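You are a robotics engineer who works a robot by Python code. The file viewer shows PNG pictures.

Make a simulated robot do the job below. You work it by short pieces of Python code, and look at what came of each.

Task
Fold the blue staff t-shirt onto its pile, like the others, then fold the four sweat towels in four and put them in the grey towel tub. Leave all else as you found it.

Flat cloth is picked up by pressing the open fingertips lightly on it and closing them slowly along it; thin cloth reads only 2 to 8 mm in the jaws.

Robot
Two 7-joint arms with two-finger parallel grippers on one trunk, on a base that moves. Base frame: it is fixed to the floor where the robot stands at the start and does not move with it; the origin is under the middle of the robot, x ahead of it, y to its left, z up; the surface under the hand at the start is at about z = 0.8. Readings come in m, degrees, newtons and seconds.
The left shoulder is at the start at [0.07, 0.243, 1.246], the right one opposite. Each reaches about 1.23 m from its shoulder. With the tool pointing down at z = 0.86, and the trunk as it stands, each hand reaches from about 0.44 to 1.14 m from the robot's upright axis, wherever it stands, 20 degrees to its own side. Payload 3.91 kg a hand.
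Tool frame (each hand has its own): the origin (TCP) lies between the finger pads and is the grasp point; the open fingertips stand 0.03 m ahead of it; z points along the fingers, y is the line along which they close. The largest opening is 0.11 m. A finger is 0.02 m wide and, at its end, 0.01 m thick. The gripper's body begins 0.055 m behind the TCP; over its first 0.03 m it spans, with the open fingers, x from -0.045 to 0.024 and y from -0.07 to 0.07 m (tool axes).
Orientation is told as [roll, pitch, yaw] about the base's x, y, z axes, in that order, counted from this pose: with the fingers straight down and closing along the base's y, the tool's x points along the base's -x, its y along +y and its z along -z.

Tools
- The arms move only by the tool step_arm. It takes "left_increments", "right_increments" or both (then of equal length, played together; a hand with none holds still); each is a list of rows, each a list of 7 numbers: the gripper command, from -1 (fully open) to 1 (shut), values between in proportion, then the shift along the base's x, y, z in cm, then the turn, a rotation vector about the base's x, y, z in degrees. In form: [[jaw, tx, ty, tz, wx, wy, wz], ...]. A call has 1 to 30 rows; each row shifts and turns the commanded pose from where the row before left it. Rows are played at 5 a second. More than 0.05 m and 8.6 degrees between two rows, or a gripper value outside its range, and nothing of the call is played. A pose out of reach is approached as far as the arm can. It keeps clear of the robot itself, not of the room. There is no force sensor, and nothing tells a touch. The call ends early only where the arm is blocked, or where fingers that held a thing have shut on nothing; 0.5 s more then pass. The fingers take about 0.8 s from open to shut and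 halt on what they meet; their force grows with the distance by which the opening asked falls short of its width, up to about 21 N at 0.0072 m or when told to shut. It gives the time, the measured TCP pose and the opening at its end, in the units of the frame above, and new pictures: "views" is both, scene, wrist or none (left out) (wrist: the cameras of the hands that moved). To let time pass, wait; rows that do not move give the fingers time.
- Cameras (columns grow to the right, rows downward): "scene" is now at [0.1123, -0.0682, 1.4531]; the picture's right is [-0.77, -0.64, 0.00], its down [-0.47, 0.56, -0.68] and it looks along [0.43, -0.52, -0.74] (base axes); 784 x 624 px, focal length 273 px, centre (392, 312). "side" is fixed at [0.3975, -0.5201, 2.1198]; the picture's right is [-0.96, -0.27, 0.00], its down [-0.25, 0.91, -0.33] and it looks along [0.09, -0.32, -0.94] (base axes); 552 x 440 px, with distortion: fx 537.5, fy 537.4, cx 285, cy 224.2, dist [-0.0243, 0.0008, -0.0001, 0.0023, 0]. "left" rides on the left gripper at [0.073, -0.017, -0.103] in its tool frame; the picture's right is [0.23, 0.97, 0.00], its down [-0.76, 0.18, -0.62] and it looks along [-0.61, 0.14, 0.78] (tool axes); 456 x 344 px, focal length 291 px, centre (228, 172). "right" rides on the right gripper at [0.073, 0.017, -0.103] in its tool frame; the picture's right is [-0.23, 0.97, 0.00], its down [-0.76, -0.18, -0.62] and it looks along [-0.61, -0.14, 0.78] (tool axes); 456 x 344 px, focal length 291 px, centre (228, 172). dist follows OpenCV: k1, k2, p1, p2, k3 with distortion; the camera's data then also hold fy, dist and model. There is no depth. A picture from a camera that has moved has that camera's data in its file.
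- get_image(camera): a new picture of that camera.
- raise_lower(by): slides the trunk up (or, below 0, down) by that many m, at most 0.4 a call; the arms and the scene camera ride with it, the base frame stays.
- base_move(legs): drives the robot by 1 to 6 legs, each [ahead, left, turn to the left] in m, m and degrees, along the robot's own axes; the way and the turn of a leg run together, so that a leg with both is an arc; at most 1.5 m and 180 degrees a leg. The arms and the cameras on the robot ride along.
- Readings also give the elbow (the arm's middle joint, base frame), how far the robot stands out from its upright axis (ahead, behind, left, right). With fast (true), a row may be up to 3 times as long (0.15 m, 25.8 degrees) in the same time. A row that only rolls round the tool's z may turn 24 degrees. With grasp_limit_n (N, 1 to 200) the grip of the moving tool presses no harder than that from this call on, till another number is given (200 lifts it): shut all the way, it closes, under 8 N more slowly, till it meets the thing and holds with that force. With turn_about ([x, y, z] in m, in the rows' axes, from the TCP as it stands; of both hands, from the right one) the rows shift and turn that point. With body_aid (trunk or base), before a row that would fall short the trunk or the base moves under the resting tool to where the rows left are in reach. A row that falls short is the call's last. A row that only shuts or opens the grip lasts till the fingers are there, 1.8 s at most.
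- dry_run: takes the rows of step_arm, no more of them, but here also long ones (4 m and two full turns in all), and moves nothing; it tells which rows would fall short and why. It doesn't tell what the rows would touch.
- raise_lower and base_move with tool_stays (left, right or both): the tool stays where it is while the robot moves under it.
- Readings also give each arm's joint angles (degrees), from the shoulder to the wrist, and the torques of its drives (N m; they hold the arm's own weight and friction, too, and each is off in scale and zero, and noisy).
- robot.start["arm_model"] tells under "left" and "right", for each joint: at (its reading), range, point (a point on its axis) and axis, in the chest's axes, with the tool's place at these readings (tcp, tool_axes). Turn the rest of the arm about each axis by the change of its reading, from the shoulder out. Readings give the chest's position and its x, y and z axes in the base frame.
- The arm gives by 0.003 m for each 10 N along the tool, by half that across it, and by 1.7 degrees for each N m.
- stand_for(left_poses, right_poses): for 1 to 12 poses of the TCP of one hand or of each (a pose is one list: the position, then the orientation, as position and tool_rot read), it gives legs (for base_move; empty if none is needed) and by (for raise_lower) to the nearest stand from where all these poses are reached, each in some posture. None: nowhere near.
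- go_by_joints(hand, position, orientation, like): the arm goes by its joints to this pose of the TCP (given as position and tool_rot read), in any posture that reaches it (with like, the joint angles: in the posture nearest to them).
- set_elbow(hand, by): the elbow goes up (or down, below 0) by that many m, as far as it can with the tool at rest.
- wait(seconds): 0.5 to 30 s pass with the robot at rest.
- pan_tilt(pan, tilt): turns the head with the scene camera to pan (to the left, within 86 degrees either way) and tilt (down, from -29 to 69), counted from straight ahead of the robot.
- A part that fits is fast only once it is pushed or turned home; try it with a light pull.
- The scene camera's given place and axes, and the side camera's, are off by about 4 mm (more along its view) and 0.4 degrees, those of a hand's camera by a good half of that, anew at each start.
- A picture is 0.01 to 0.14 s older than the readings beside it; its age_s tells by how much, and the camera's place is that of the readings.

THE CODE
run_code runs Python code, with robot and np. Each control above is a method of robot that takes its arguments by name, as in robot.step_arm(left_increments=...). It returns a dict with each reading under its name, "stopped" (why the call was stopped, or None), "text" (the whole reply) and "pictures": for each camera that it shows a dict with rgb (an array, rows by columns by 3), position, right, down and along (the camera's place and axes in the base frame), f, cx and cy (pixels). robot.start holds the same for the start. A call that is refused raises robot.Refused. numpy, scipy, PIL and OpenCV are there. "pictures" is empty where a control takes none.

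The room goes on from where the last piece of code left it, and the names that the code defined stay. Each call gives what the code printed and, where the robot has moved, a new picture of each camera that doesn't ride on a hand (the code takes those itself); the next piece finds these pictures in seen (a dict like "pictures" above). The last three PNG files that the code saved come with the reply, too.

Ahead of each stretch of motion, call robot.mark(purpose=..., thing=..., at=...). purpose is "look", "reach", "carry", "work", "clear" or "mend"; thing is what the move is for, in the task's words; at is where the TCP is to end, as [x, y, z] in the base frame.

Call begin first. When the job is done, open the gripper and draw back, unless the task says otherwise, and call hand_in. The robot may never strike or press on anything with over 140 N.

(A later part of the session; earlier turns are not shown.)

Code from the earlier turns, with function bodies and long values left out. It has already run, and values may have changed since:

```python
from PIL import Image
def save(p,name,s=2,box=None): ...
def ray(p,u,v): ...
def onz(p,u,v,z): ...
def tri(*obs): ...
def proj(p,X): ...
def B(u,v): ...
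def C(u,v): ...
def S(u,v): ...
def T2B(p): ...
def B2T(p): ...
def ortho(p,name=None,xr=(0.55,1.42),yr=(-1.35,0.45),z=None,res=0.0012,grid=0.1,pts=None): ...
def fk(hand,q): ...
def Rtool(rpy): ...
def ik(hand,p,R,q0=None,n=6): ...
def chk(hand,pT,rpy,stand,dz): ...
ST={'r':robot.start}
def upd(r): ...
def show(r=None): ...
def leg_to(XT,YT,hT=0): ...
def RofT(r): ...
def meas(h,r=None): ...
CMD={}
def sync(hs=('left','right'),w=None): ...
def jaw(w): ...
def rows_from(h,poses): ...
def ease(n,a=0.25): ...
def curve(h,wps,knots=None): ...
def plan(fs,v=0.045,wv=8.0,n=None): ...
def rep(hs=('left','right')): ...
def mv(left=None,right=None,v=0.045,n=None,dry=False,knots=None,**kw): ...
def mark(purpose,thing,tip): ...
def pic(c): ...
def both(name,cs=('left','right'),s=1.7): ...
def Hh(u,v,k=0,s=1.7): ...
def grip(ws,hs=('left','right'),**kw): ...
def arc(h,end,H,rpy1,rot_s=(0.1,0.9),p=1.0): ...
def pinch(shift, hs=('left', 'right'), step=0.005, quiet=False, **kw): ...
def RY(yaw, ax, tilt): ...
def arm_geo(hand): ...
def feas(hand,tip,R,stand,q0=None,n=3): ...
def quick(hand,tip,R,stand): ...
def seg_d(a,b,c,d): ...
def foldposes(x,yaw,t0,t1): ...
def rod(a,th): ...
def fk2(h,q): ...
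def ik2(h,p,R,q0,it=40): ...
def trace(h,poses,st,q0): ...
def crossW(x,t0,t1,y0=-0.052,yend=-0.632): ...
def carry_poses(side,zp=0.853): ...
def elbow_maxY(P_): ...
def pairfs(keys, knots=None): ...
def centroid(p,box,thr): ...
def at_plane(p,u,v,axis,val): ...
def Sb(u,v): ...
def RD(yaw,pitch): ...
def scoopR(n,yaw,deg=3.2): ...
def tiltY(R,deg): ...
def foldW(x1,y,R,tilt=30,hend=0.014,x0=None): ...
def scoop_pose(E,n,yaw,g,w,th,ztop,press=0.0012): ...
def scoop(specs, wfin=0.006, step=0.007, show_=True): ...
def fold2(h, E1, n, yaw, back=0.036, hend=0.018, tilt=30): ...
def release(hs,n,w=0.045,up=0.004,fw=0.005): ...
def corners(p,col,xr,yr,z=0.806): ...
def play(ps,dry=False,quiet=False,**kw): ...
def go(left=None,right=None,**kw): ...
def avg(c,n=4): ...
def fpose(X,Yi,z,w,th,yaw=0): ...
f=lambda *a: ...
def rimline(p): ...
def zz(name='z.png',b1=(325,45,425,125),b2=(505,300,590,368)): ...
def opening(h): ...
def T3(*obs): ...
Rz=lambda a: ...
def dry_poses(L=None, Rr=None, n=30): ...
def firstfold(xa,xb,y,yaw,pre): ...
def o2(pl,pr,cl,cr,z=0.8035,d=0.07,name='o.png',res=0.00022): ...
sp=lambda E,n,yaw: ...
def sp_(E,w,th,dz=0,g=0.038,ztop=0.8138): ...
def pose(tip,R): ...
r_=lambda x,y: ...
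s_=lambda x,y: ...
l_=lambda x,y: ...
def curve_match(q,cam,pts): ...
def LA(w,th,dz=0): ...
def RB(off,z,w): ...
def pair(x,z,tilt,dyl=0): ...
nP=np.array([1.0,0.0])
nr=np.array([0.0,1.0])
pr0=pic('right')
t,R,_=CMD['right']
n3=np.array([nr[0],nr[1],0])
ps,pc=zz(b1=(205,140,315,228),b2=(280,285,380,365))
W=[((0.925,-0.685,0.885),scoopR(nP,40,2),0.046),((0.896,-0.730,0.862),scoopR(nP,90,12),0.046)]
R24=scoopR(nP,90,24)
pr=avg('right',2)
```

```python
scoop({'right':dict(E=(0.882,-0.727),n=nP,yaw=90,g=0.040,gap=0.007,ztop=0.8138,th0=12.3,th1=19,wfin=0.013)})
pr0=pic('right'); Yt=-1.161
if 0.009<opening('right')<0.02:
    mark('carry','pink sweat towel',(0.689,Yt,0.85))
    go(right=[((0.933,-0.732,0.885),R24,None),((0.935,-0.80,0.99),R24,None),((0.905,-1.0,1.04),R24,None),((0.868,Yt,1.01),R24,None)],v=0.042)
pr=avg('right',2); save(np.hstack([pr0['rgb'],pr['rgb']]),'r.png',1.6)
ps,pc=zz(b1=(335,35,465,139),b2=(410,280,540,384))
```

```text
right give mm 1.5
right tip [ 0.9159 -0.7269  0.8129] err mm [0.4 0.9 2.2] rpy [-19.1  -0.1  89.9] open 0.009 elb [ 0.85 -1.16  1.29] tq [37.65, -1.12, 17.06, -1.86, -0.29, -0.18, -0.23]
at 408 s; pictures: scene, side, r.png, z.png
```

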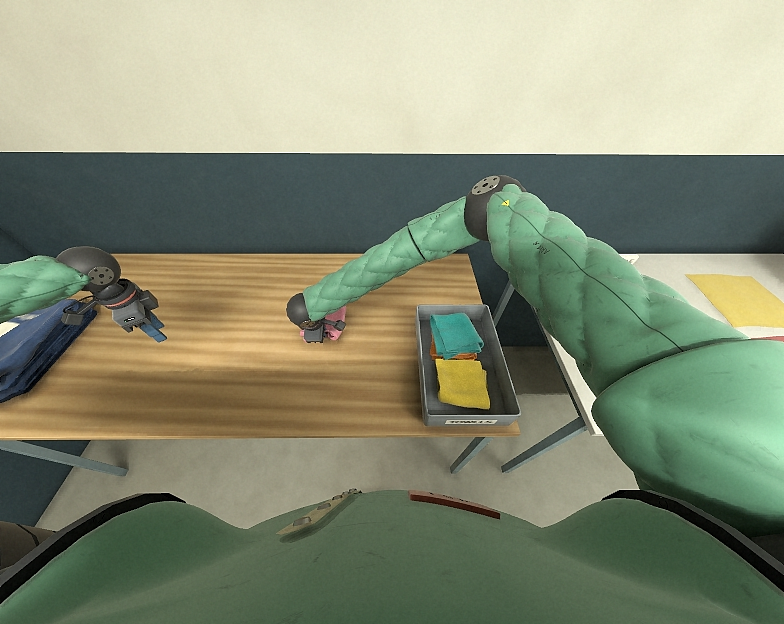

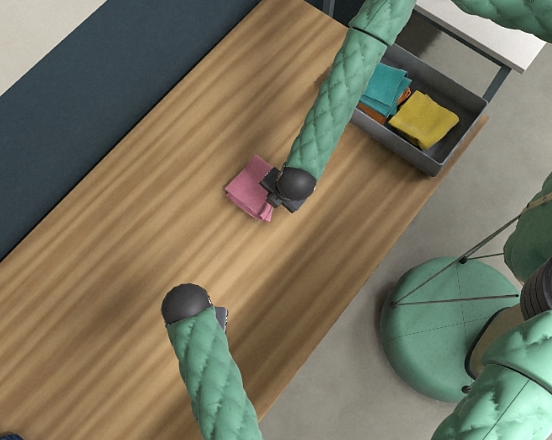

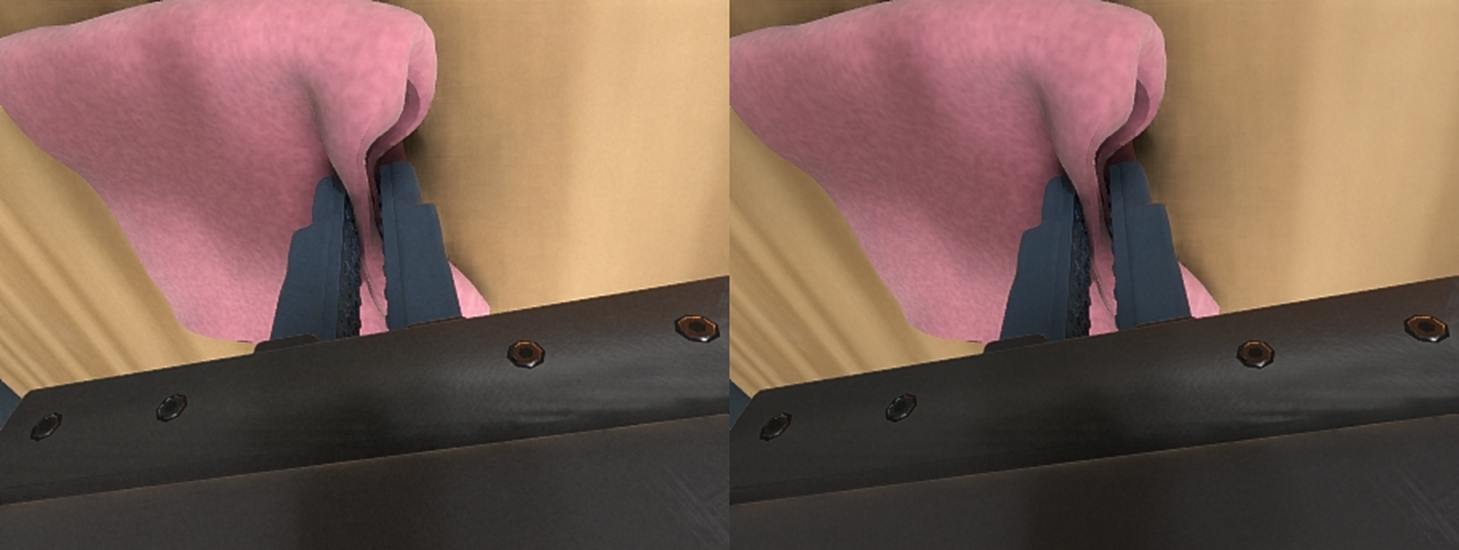

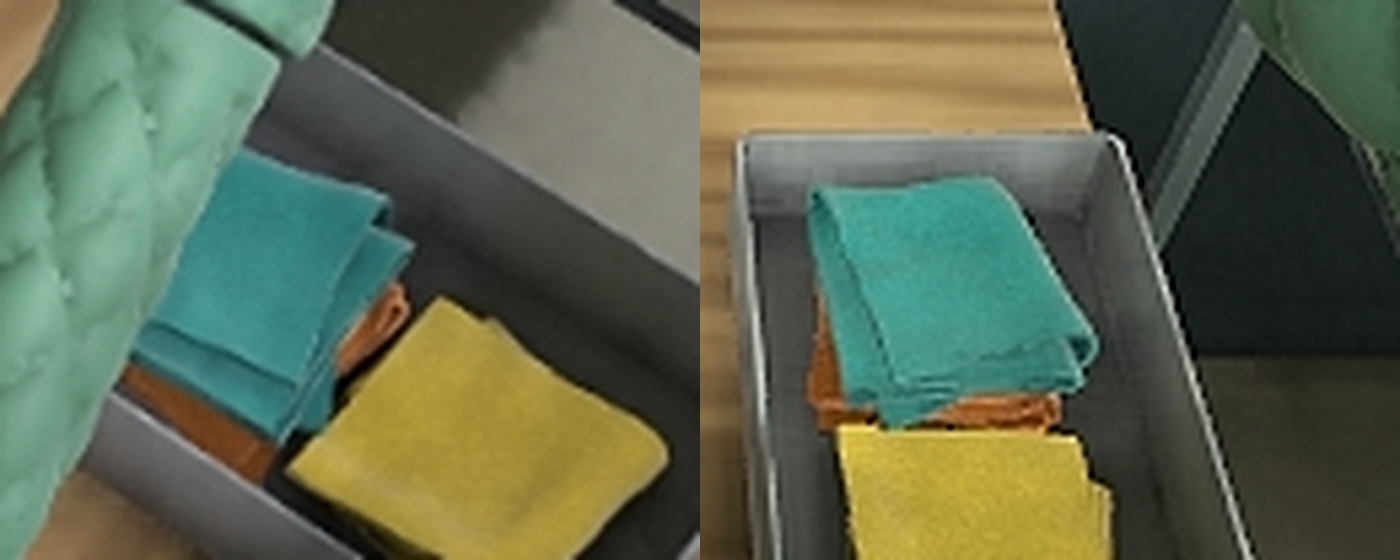

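```python
pr=avg('right',6); im=np.clip((np.asarray(pr['rgb'])/255.)**0.6*265,0,255)
save(im,'r.png',6,box=(170,20,330,215))
ps,pc=zz(b1=(225,160,305,224),b2=(290,300,360,356))
print(ST['r']['right_opening'])
```

```text
0.009
at 408 s; pictures: r.png, z.png
```

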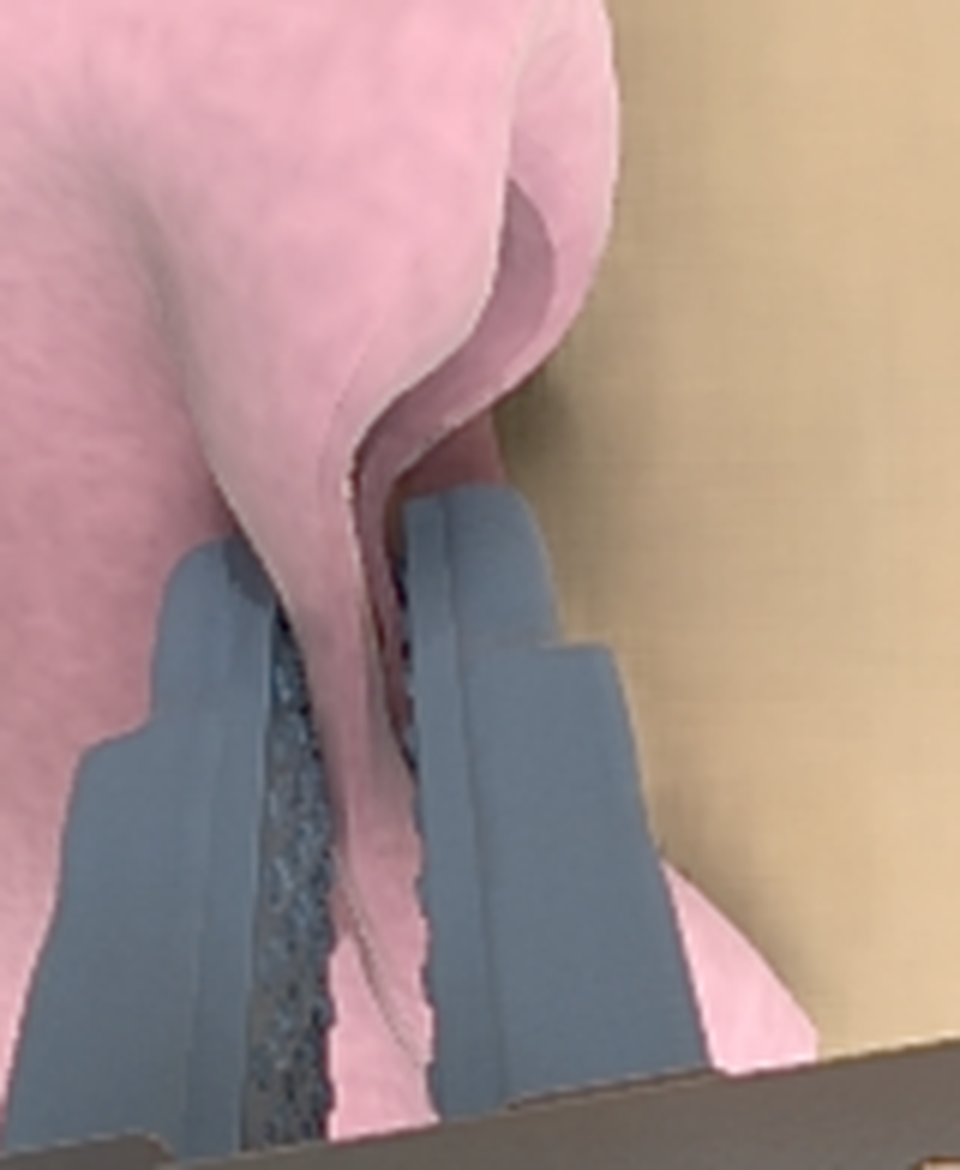

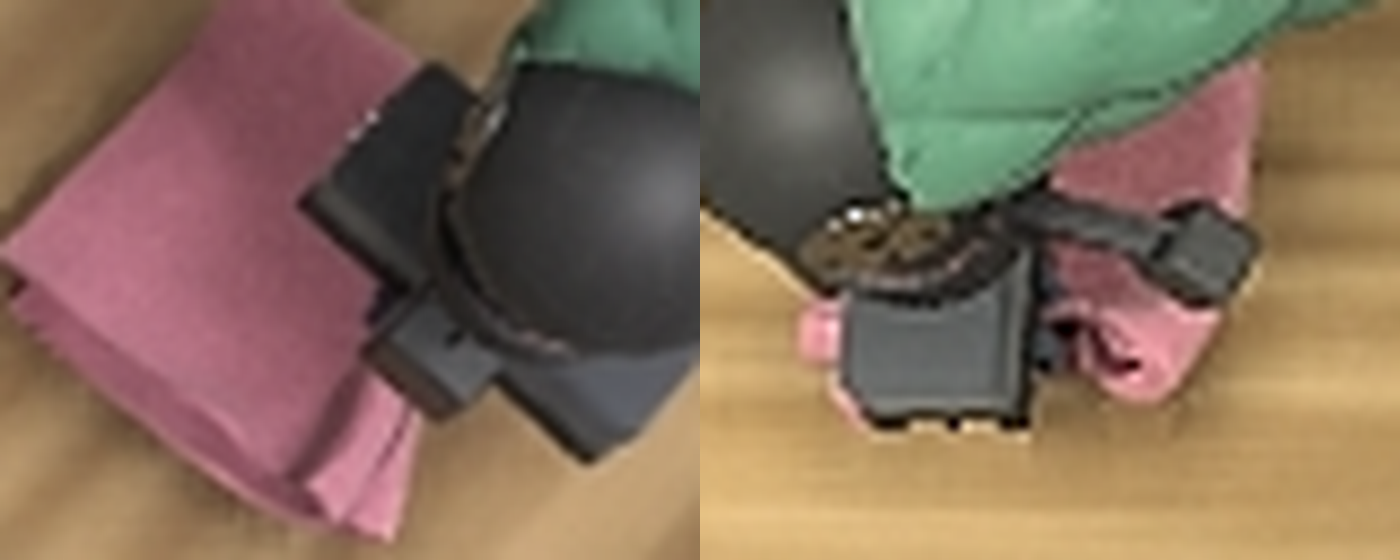

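```python
mark('carry','pink sweat towel',(0.689,Yt,0.85))
go(right=[((0.930,-0.730,0.87),R24,None),((0.937,-0.75,0.94),R24,None)],v=0.03)
pr0=pic('right'); ps,pc=zz(b1=(225,130,335,218),b2=(270,260,380,348))
if opening('right')>0.0072:
    go(right=[((0.933,-0.82,1.005),R24,None),((0.905,-1.0,1.04),R24,None),((0.868,Yt,1.01),R24,None)],v=0.042)
    ps,pc=zz('z2.png',b1=(335,25,465,129),b2=(410,270,540,374))
pr=avg('right',2); save(np.hstack([pr0['rgb'],pr['rgb']]),'r.png',1.6)
```

```text
right tip [ 0.938  -0.75    0.9398] err mm [ 1.   0.  -0.2] rpy [-24.    0.1  90. ] open 0.0087 elb [ 0.86 -1.19  1.39] tq [40.44, 0.37, 21.23, -2.74, -0.73, -0.34, -0.04]
right tip [ 0.8682 -1.1609  1.01  ] err mm [0.2 0.1 0. ] rpy [-24.1   0.1  90. ] open 0.0087 elb [ 0.67 -1.61  1.42] tq [29.79, -5.97, 16.9, 1.08, -0.9, -0.28, -0.03]
at 415 s; pictures: scene, side, z.png, z2.png, r.png
```

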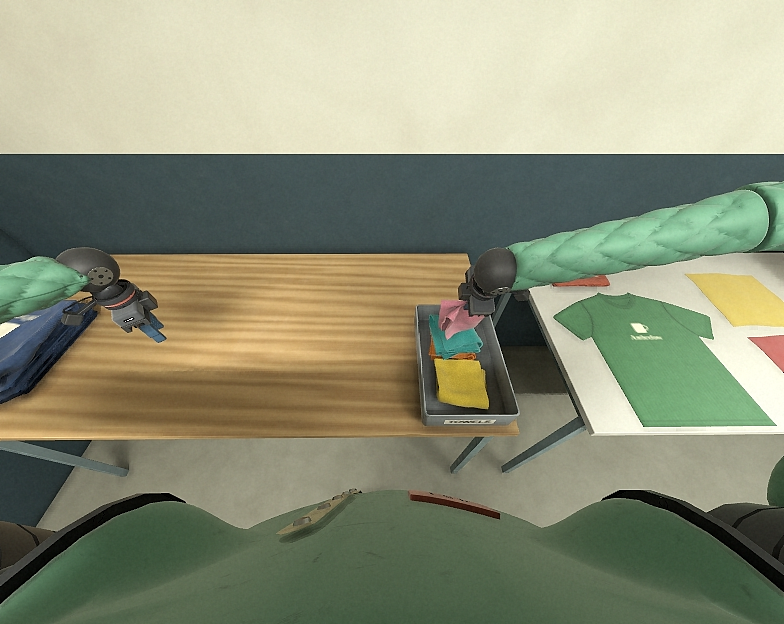

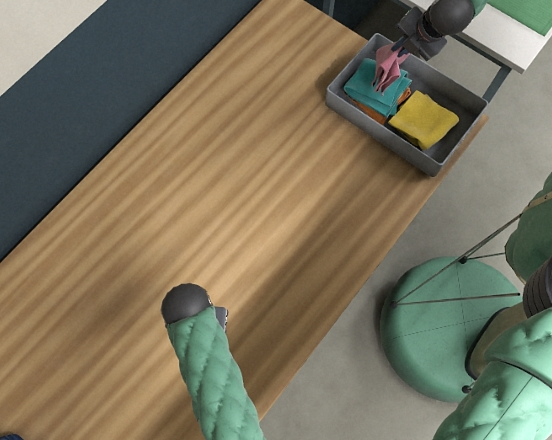

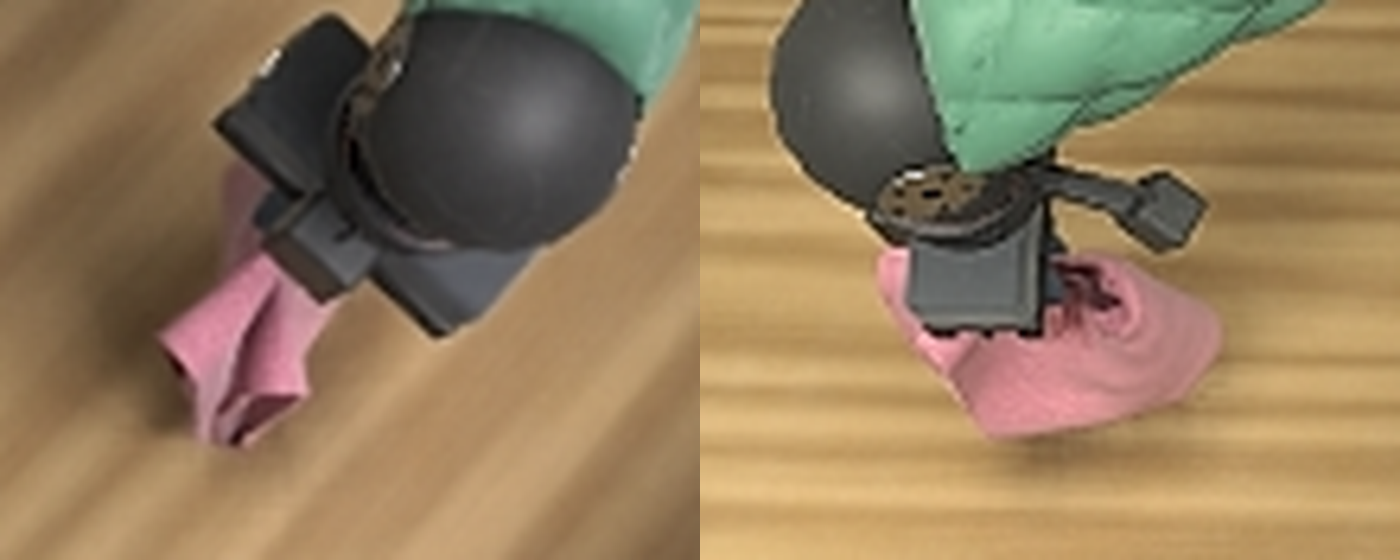

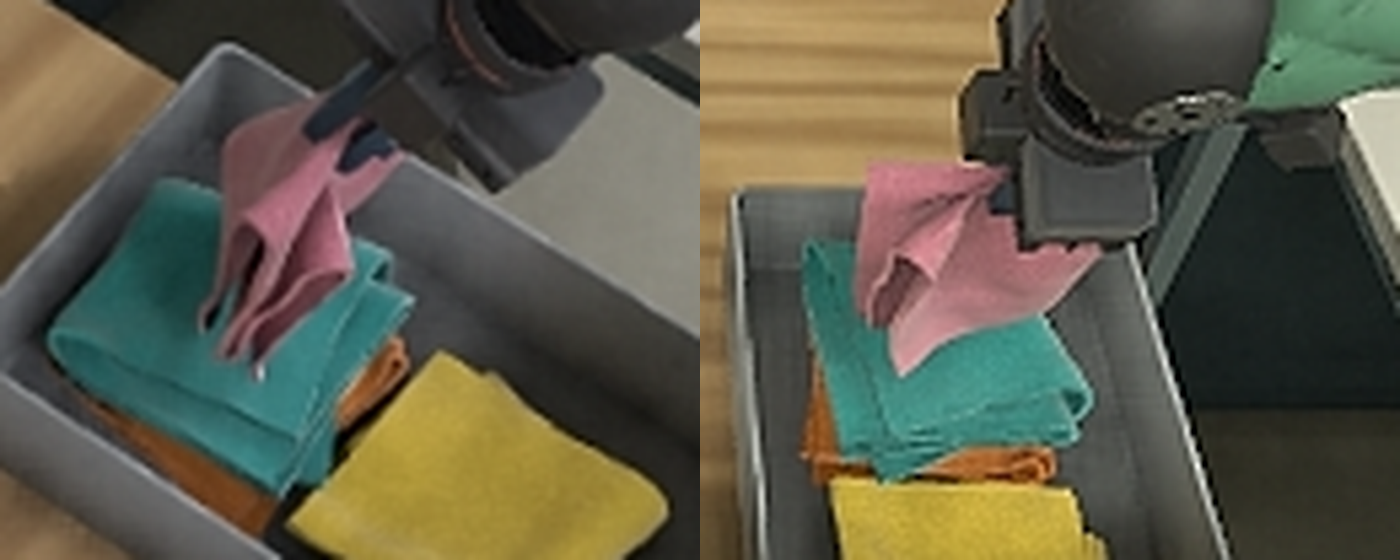

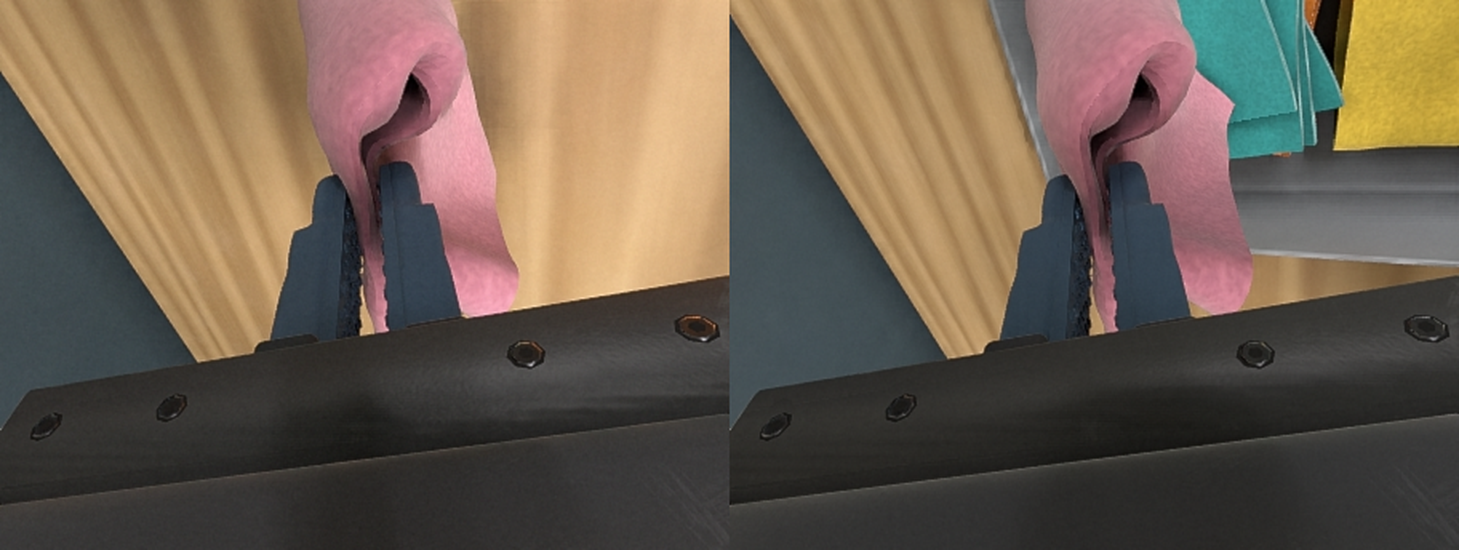

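```python
c,e=T3((ps,335+258/700*130-0.5,25+378/560*104-0.5),(pc,410+203/700*130-0.5,270+375/560*104-0.5)); print(c,e)
hang=1.01-c[2]; z0=0.848+hang; print(hang,z0)
R28=scoopR(nP,90,28)
go(right=[((0.850,Yt,min(z0,0.995)),R28,None),((0.812,Yt,min(z0,0.995)-0.024),R28,None),((0.772,Yt,0.936),R28,None)],v=0.025)
pr=avg('right',2); save(pr,'r.png',2)
ps,pc=zz(b1=(345,55,475,159),b2=(410,300,540,404))
```

```text
[ 0.8609 -1.1315  0.8619] [0.2, 0.2]
0.1481 0.9961
right tip [ 0.7722 -1.1611  0.9358] err mm [ 0.2 -0.1 -0.2] rpy [-28.    0.2  89.9] open 0.0087 elb [ 0.66 -1.62  1.33] tq [25.27, 0.74, 14.3, 3.71, -0.75, -0.2, -0.18]
at 417 s; pictures: scene, side, r.png, z.png
```

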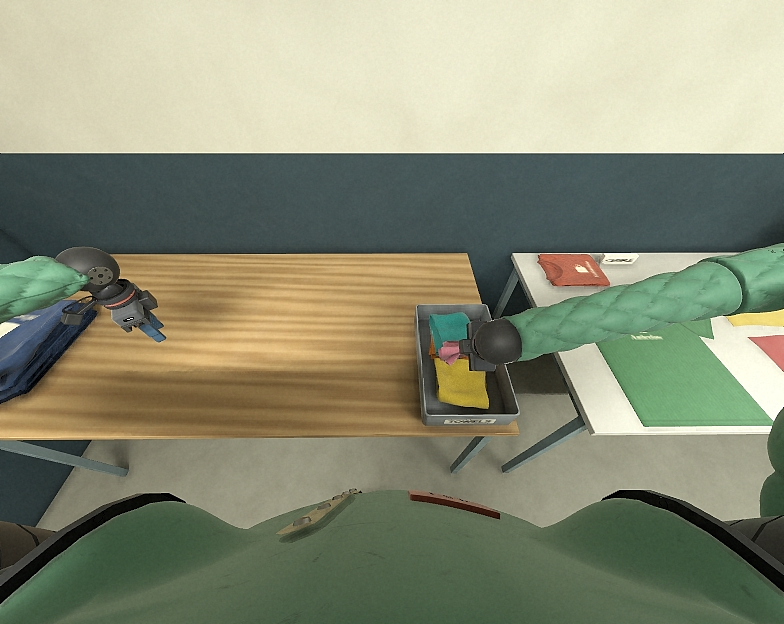

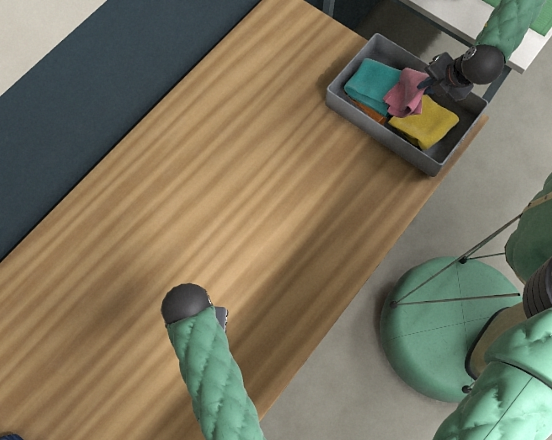

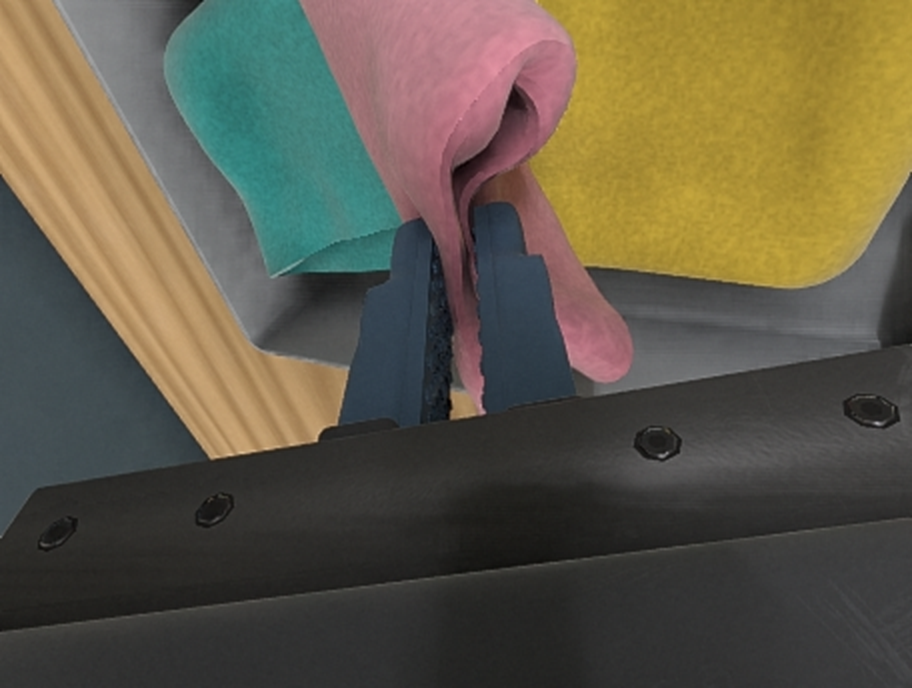

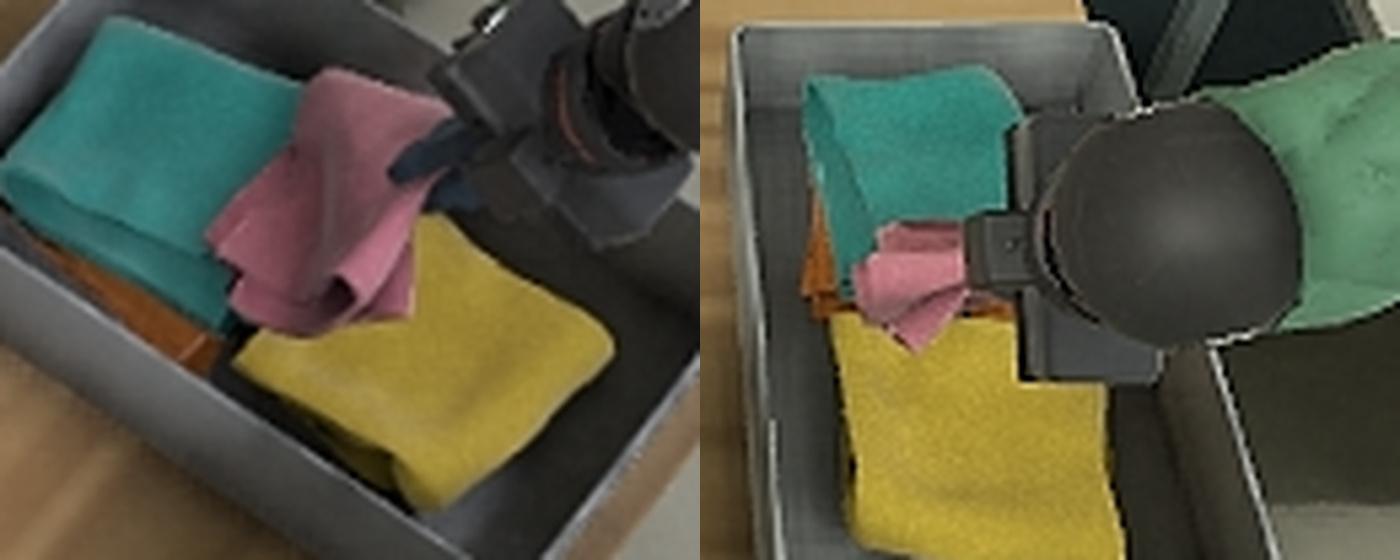

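```python
go(right=[((0.735,Yt,0.908),scoopR(nP,90,26),None),((0.703,Yt,0.877),scoopR(nP,90,22),None),((0.680,Yt,0.849),scoopR(nP,90,17),None)],v=0.022)
pr=avg('right',2); save(pr,'r.png',2)
ps,pc=zz(b1=(365,70,495,174),b2=(410,320,540,424))
```

```text
right tip [ 0.6809 -1.1612  0.8495] err mm [ 0.9 -0.2  0.5] rpy [-17.1   0.1  90.1] open 0.0087 elb [ 0.64 -1.63  1.25] tq [22.42, 6.61, 10.82, 6.67, -0.34, -0.15, -0.06]
at 419 s; pictures: scene, side, r.png, z.png
```

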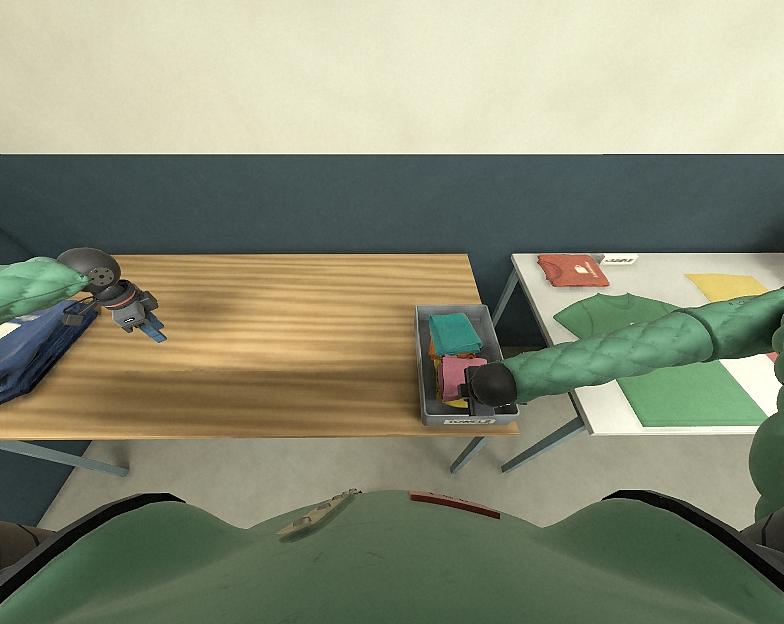

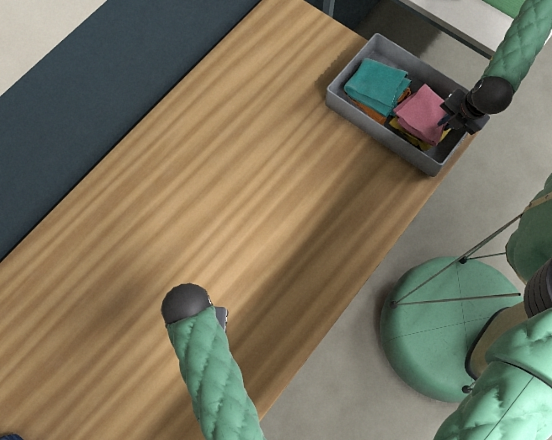

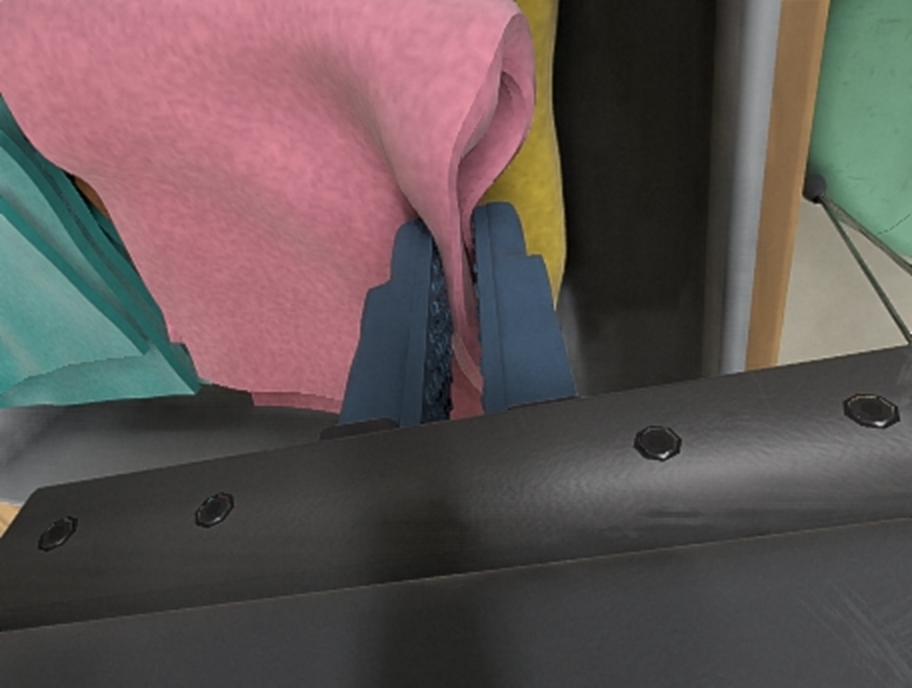

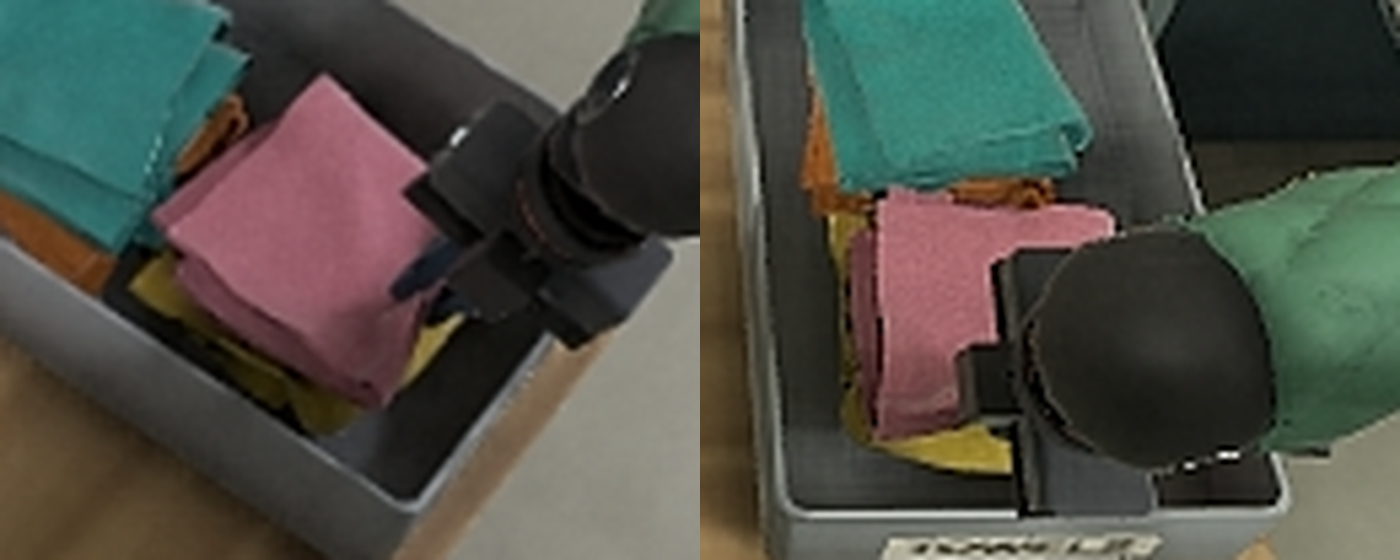

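```python
mark('clear','pink sweat towel',(0.73,-1.17,0.99))
t,R,_=CMD['right']
play({'right':[(t+[0.000,0,0.003],R,0.022),(t+[0.001,0,0.010],scoopR(nP,90,14),0.036),(t+[0.002,0,0.024],scoopR(nP,90,10),0.046)]},quiet=True)
go(right=[((0.69,-1.163,0.92),scoopR(nP,90,4),0.046),((0.73,-1.17,0.99),(0,0,90),0.046)],v=0.04)
pr=avg('right',3); save(pr,'r.png',2)
ortho(pr,'o1.png',xr=(0.60,0.90),yr=(-1.28,-1.04),z=0.84,res=0.0004,grid=0.02)
ps,pc=zz(b1=(335,45,485,165),b2=(390,295,560,431))
```

```text
right tip [ 0.7305 -1.1696  0.9898] err mm [ 0.5  0.4 -0.2] rpy [-0.1  0.2 90.1] open 0.0455 elb [ 0.63 -1.64  1.36] tq [23.74, -1.75, 15.92, 0.68, -0.25, -0.16, -0.06]
at 422 s; pictures: scene, side, r.png, o1.png, z.png
```

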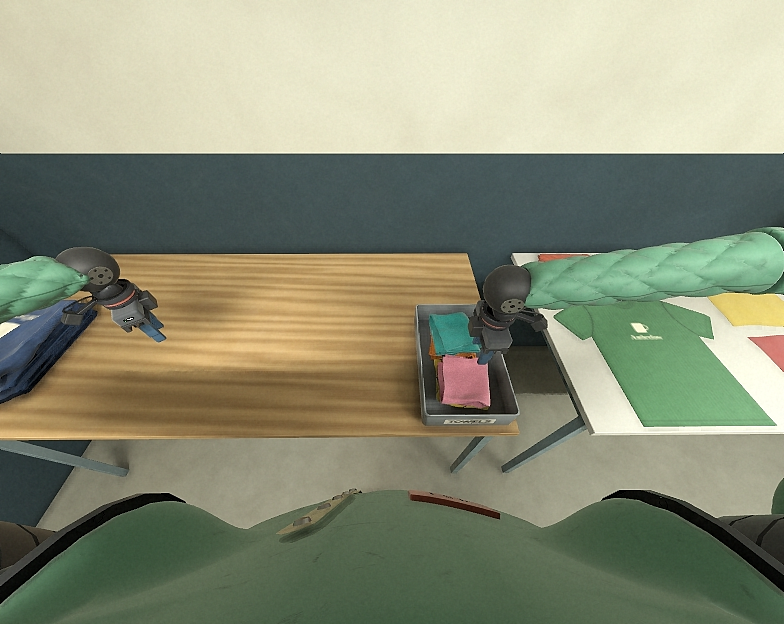

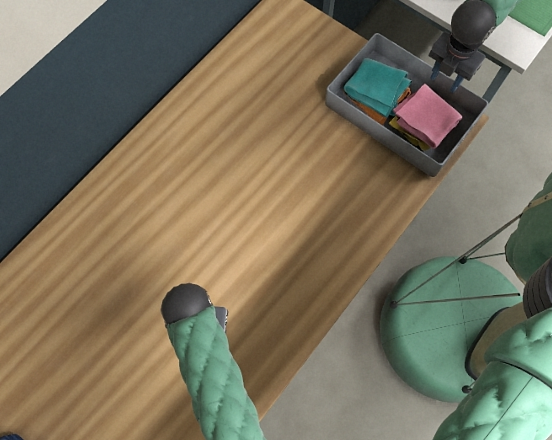

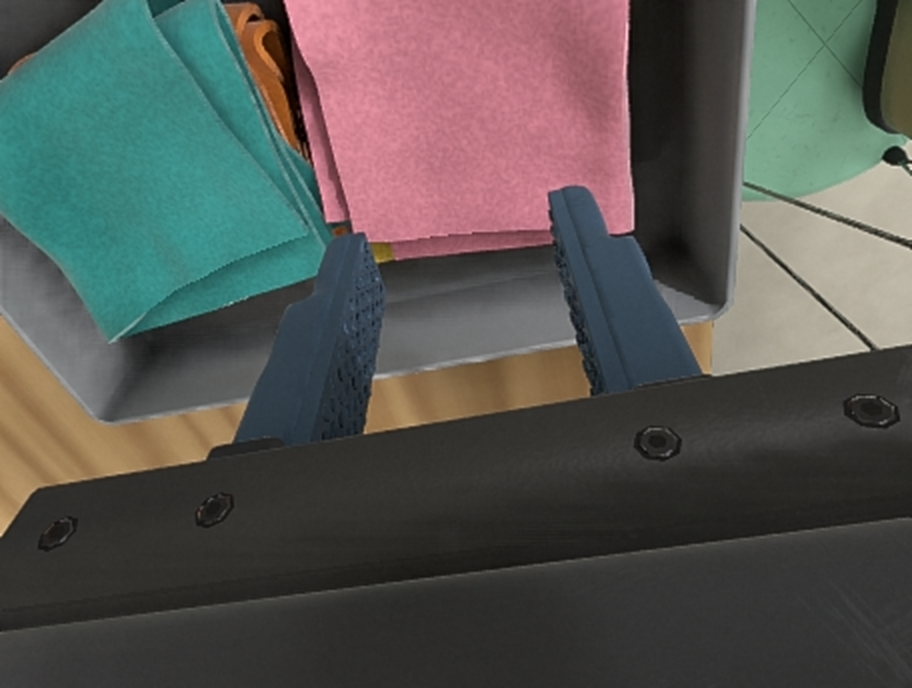

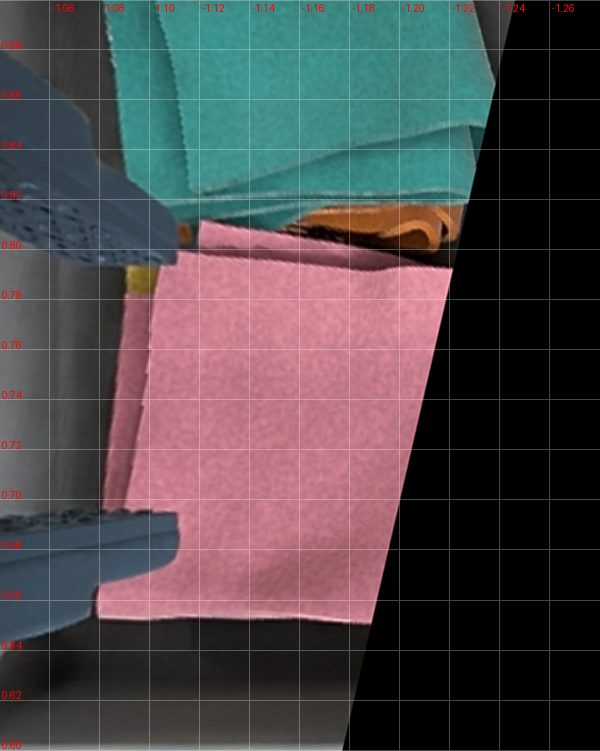

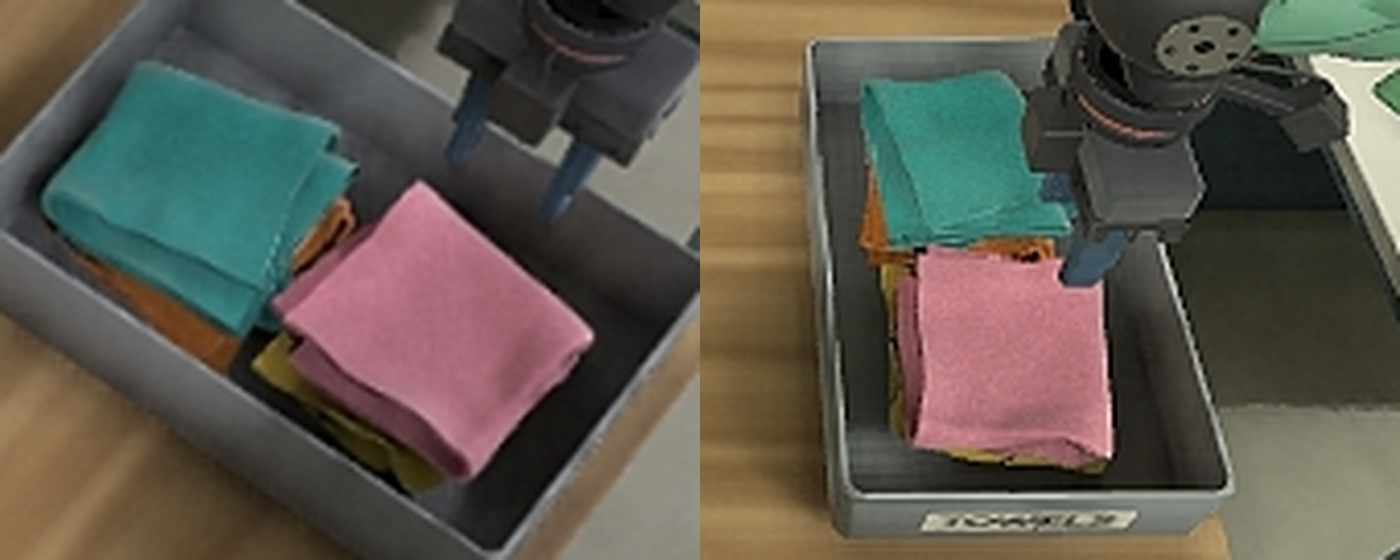

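```python
mark('clear','sweat towels',(0.72,-1.33,1.08))
go(left=[(CMD['left'][0],None,0.09)],right=[((0.72,-1.33,1.08),None,0.09)],v=0.045)
ps=avg('side',6); pc=avg('scene',6); pl=avg('left',2)
ortho(ps,'o1.png',xr=(0.56,1.05),yr=(-1.36,-0.98),z=0.84,res=0.0006,grid=0.05)
a=Image.fromarray(pc['rgb']).crop((0,270,170,420)).resize((680,600),Image.LANCZOS); b=Image.fromarray(pc['rgb']).crop((390,290,550,440)).resize((640,600),Image.LANCZOS)
Image.fromarray(np.hstack([np.array(a),np.array(b)])).save('z.png')
```

```text
left tip [ 0.7984 -0.3581  0.9806] err mm [-1.6  1.9  0.6] rpy [ -0.3  -0.2 -55.1] open 0.0899 elb [ 0.35 -0.18  1.36] tq [17.25, 1.99, 19.15, 1.63, 0.0, -0.12, 0.1]
right tip [ 0.7198 -1.3295  1.0794] err mm [-0.2  0.5 -0.6] rpy [-0.1  0.1 90.1] open 0.0896 elb [ 0.42 -1.73  1.37] tq [11.79, -8.49, 17.65, -0.23, -0.19, -0.23, -0.19]
at 424 s; pictures: scene, side, o1.png, z.png
```

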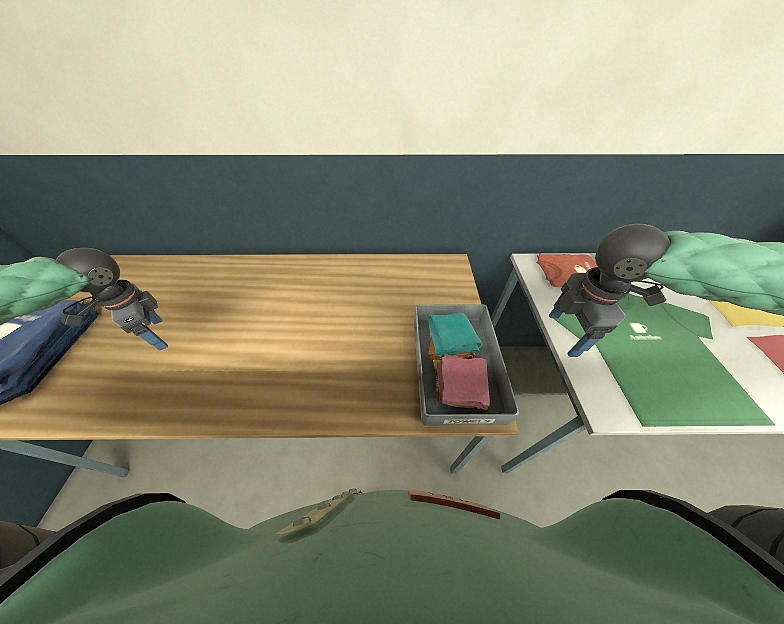

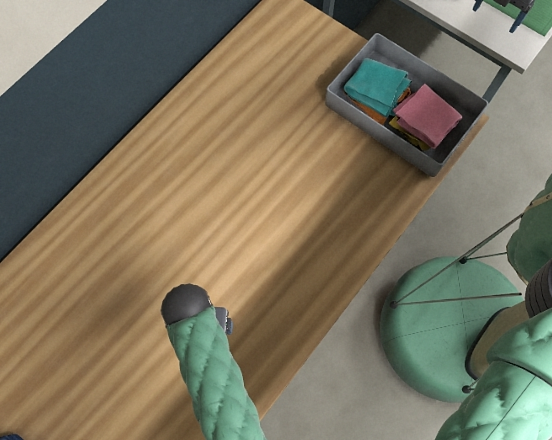

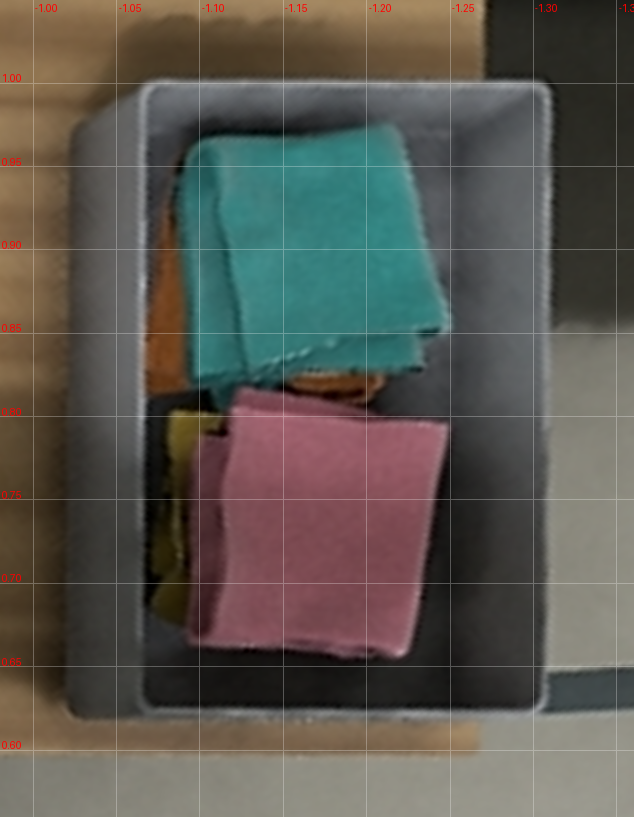

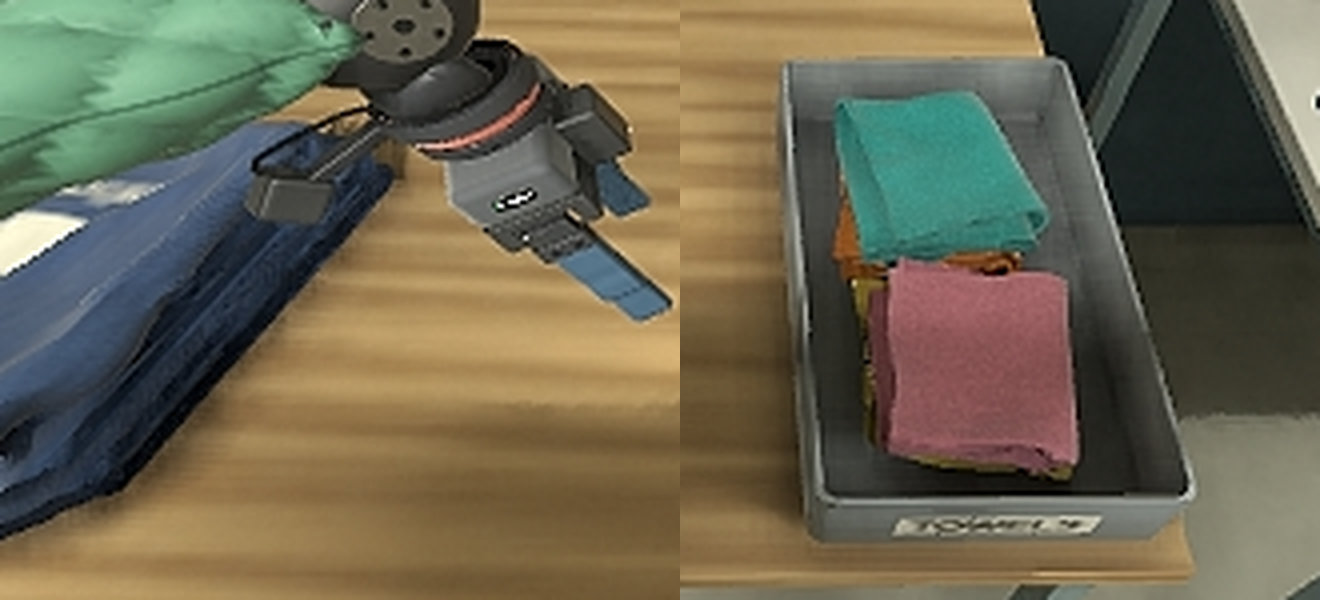

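Request:
hand_in()

```text
Handed in.
```

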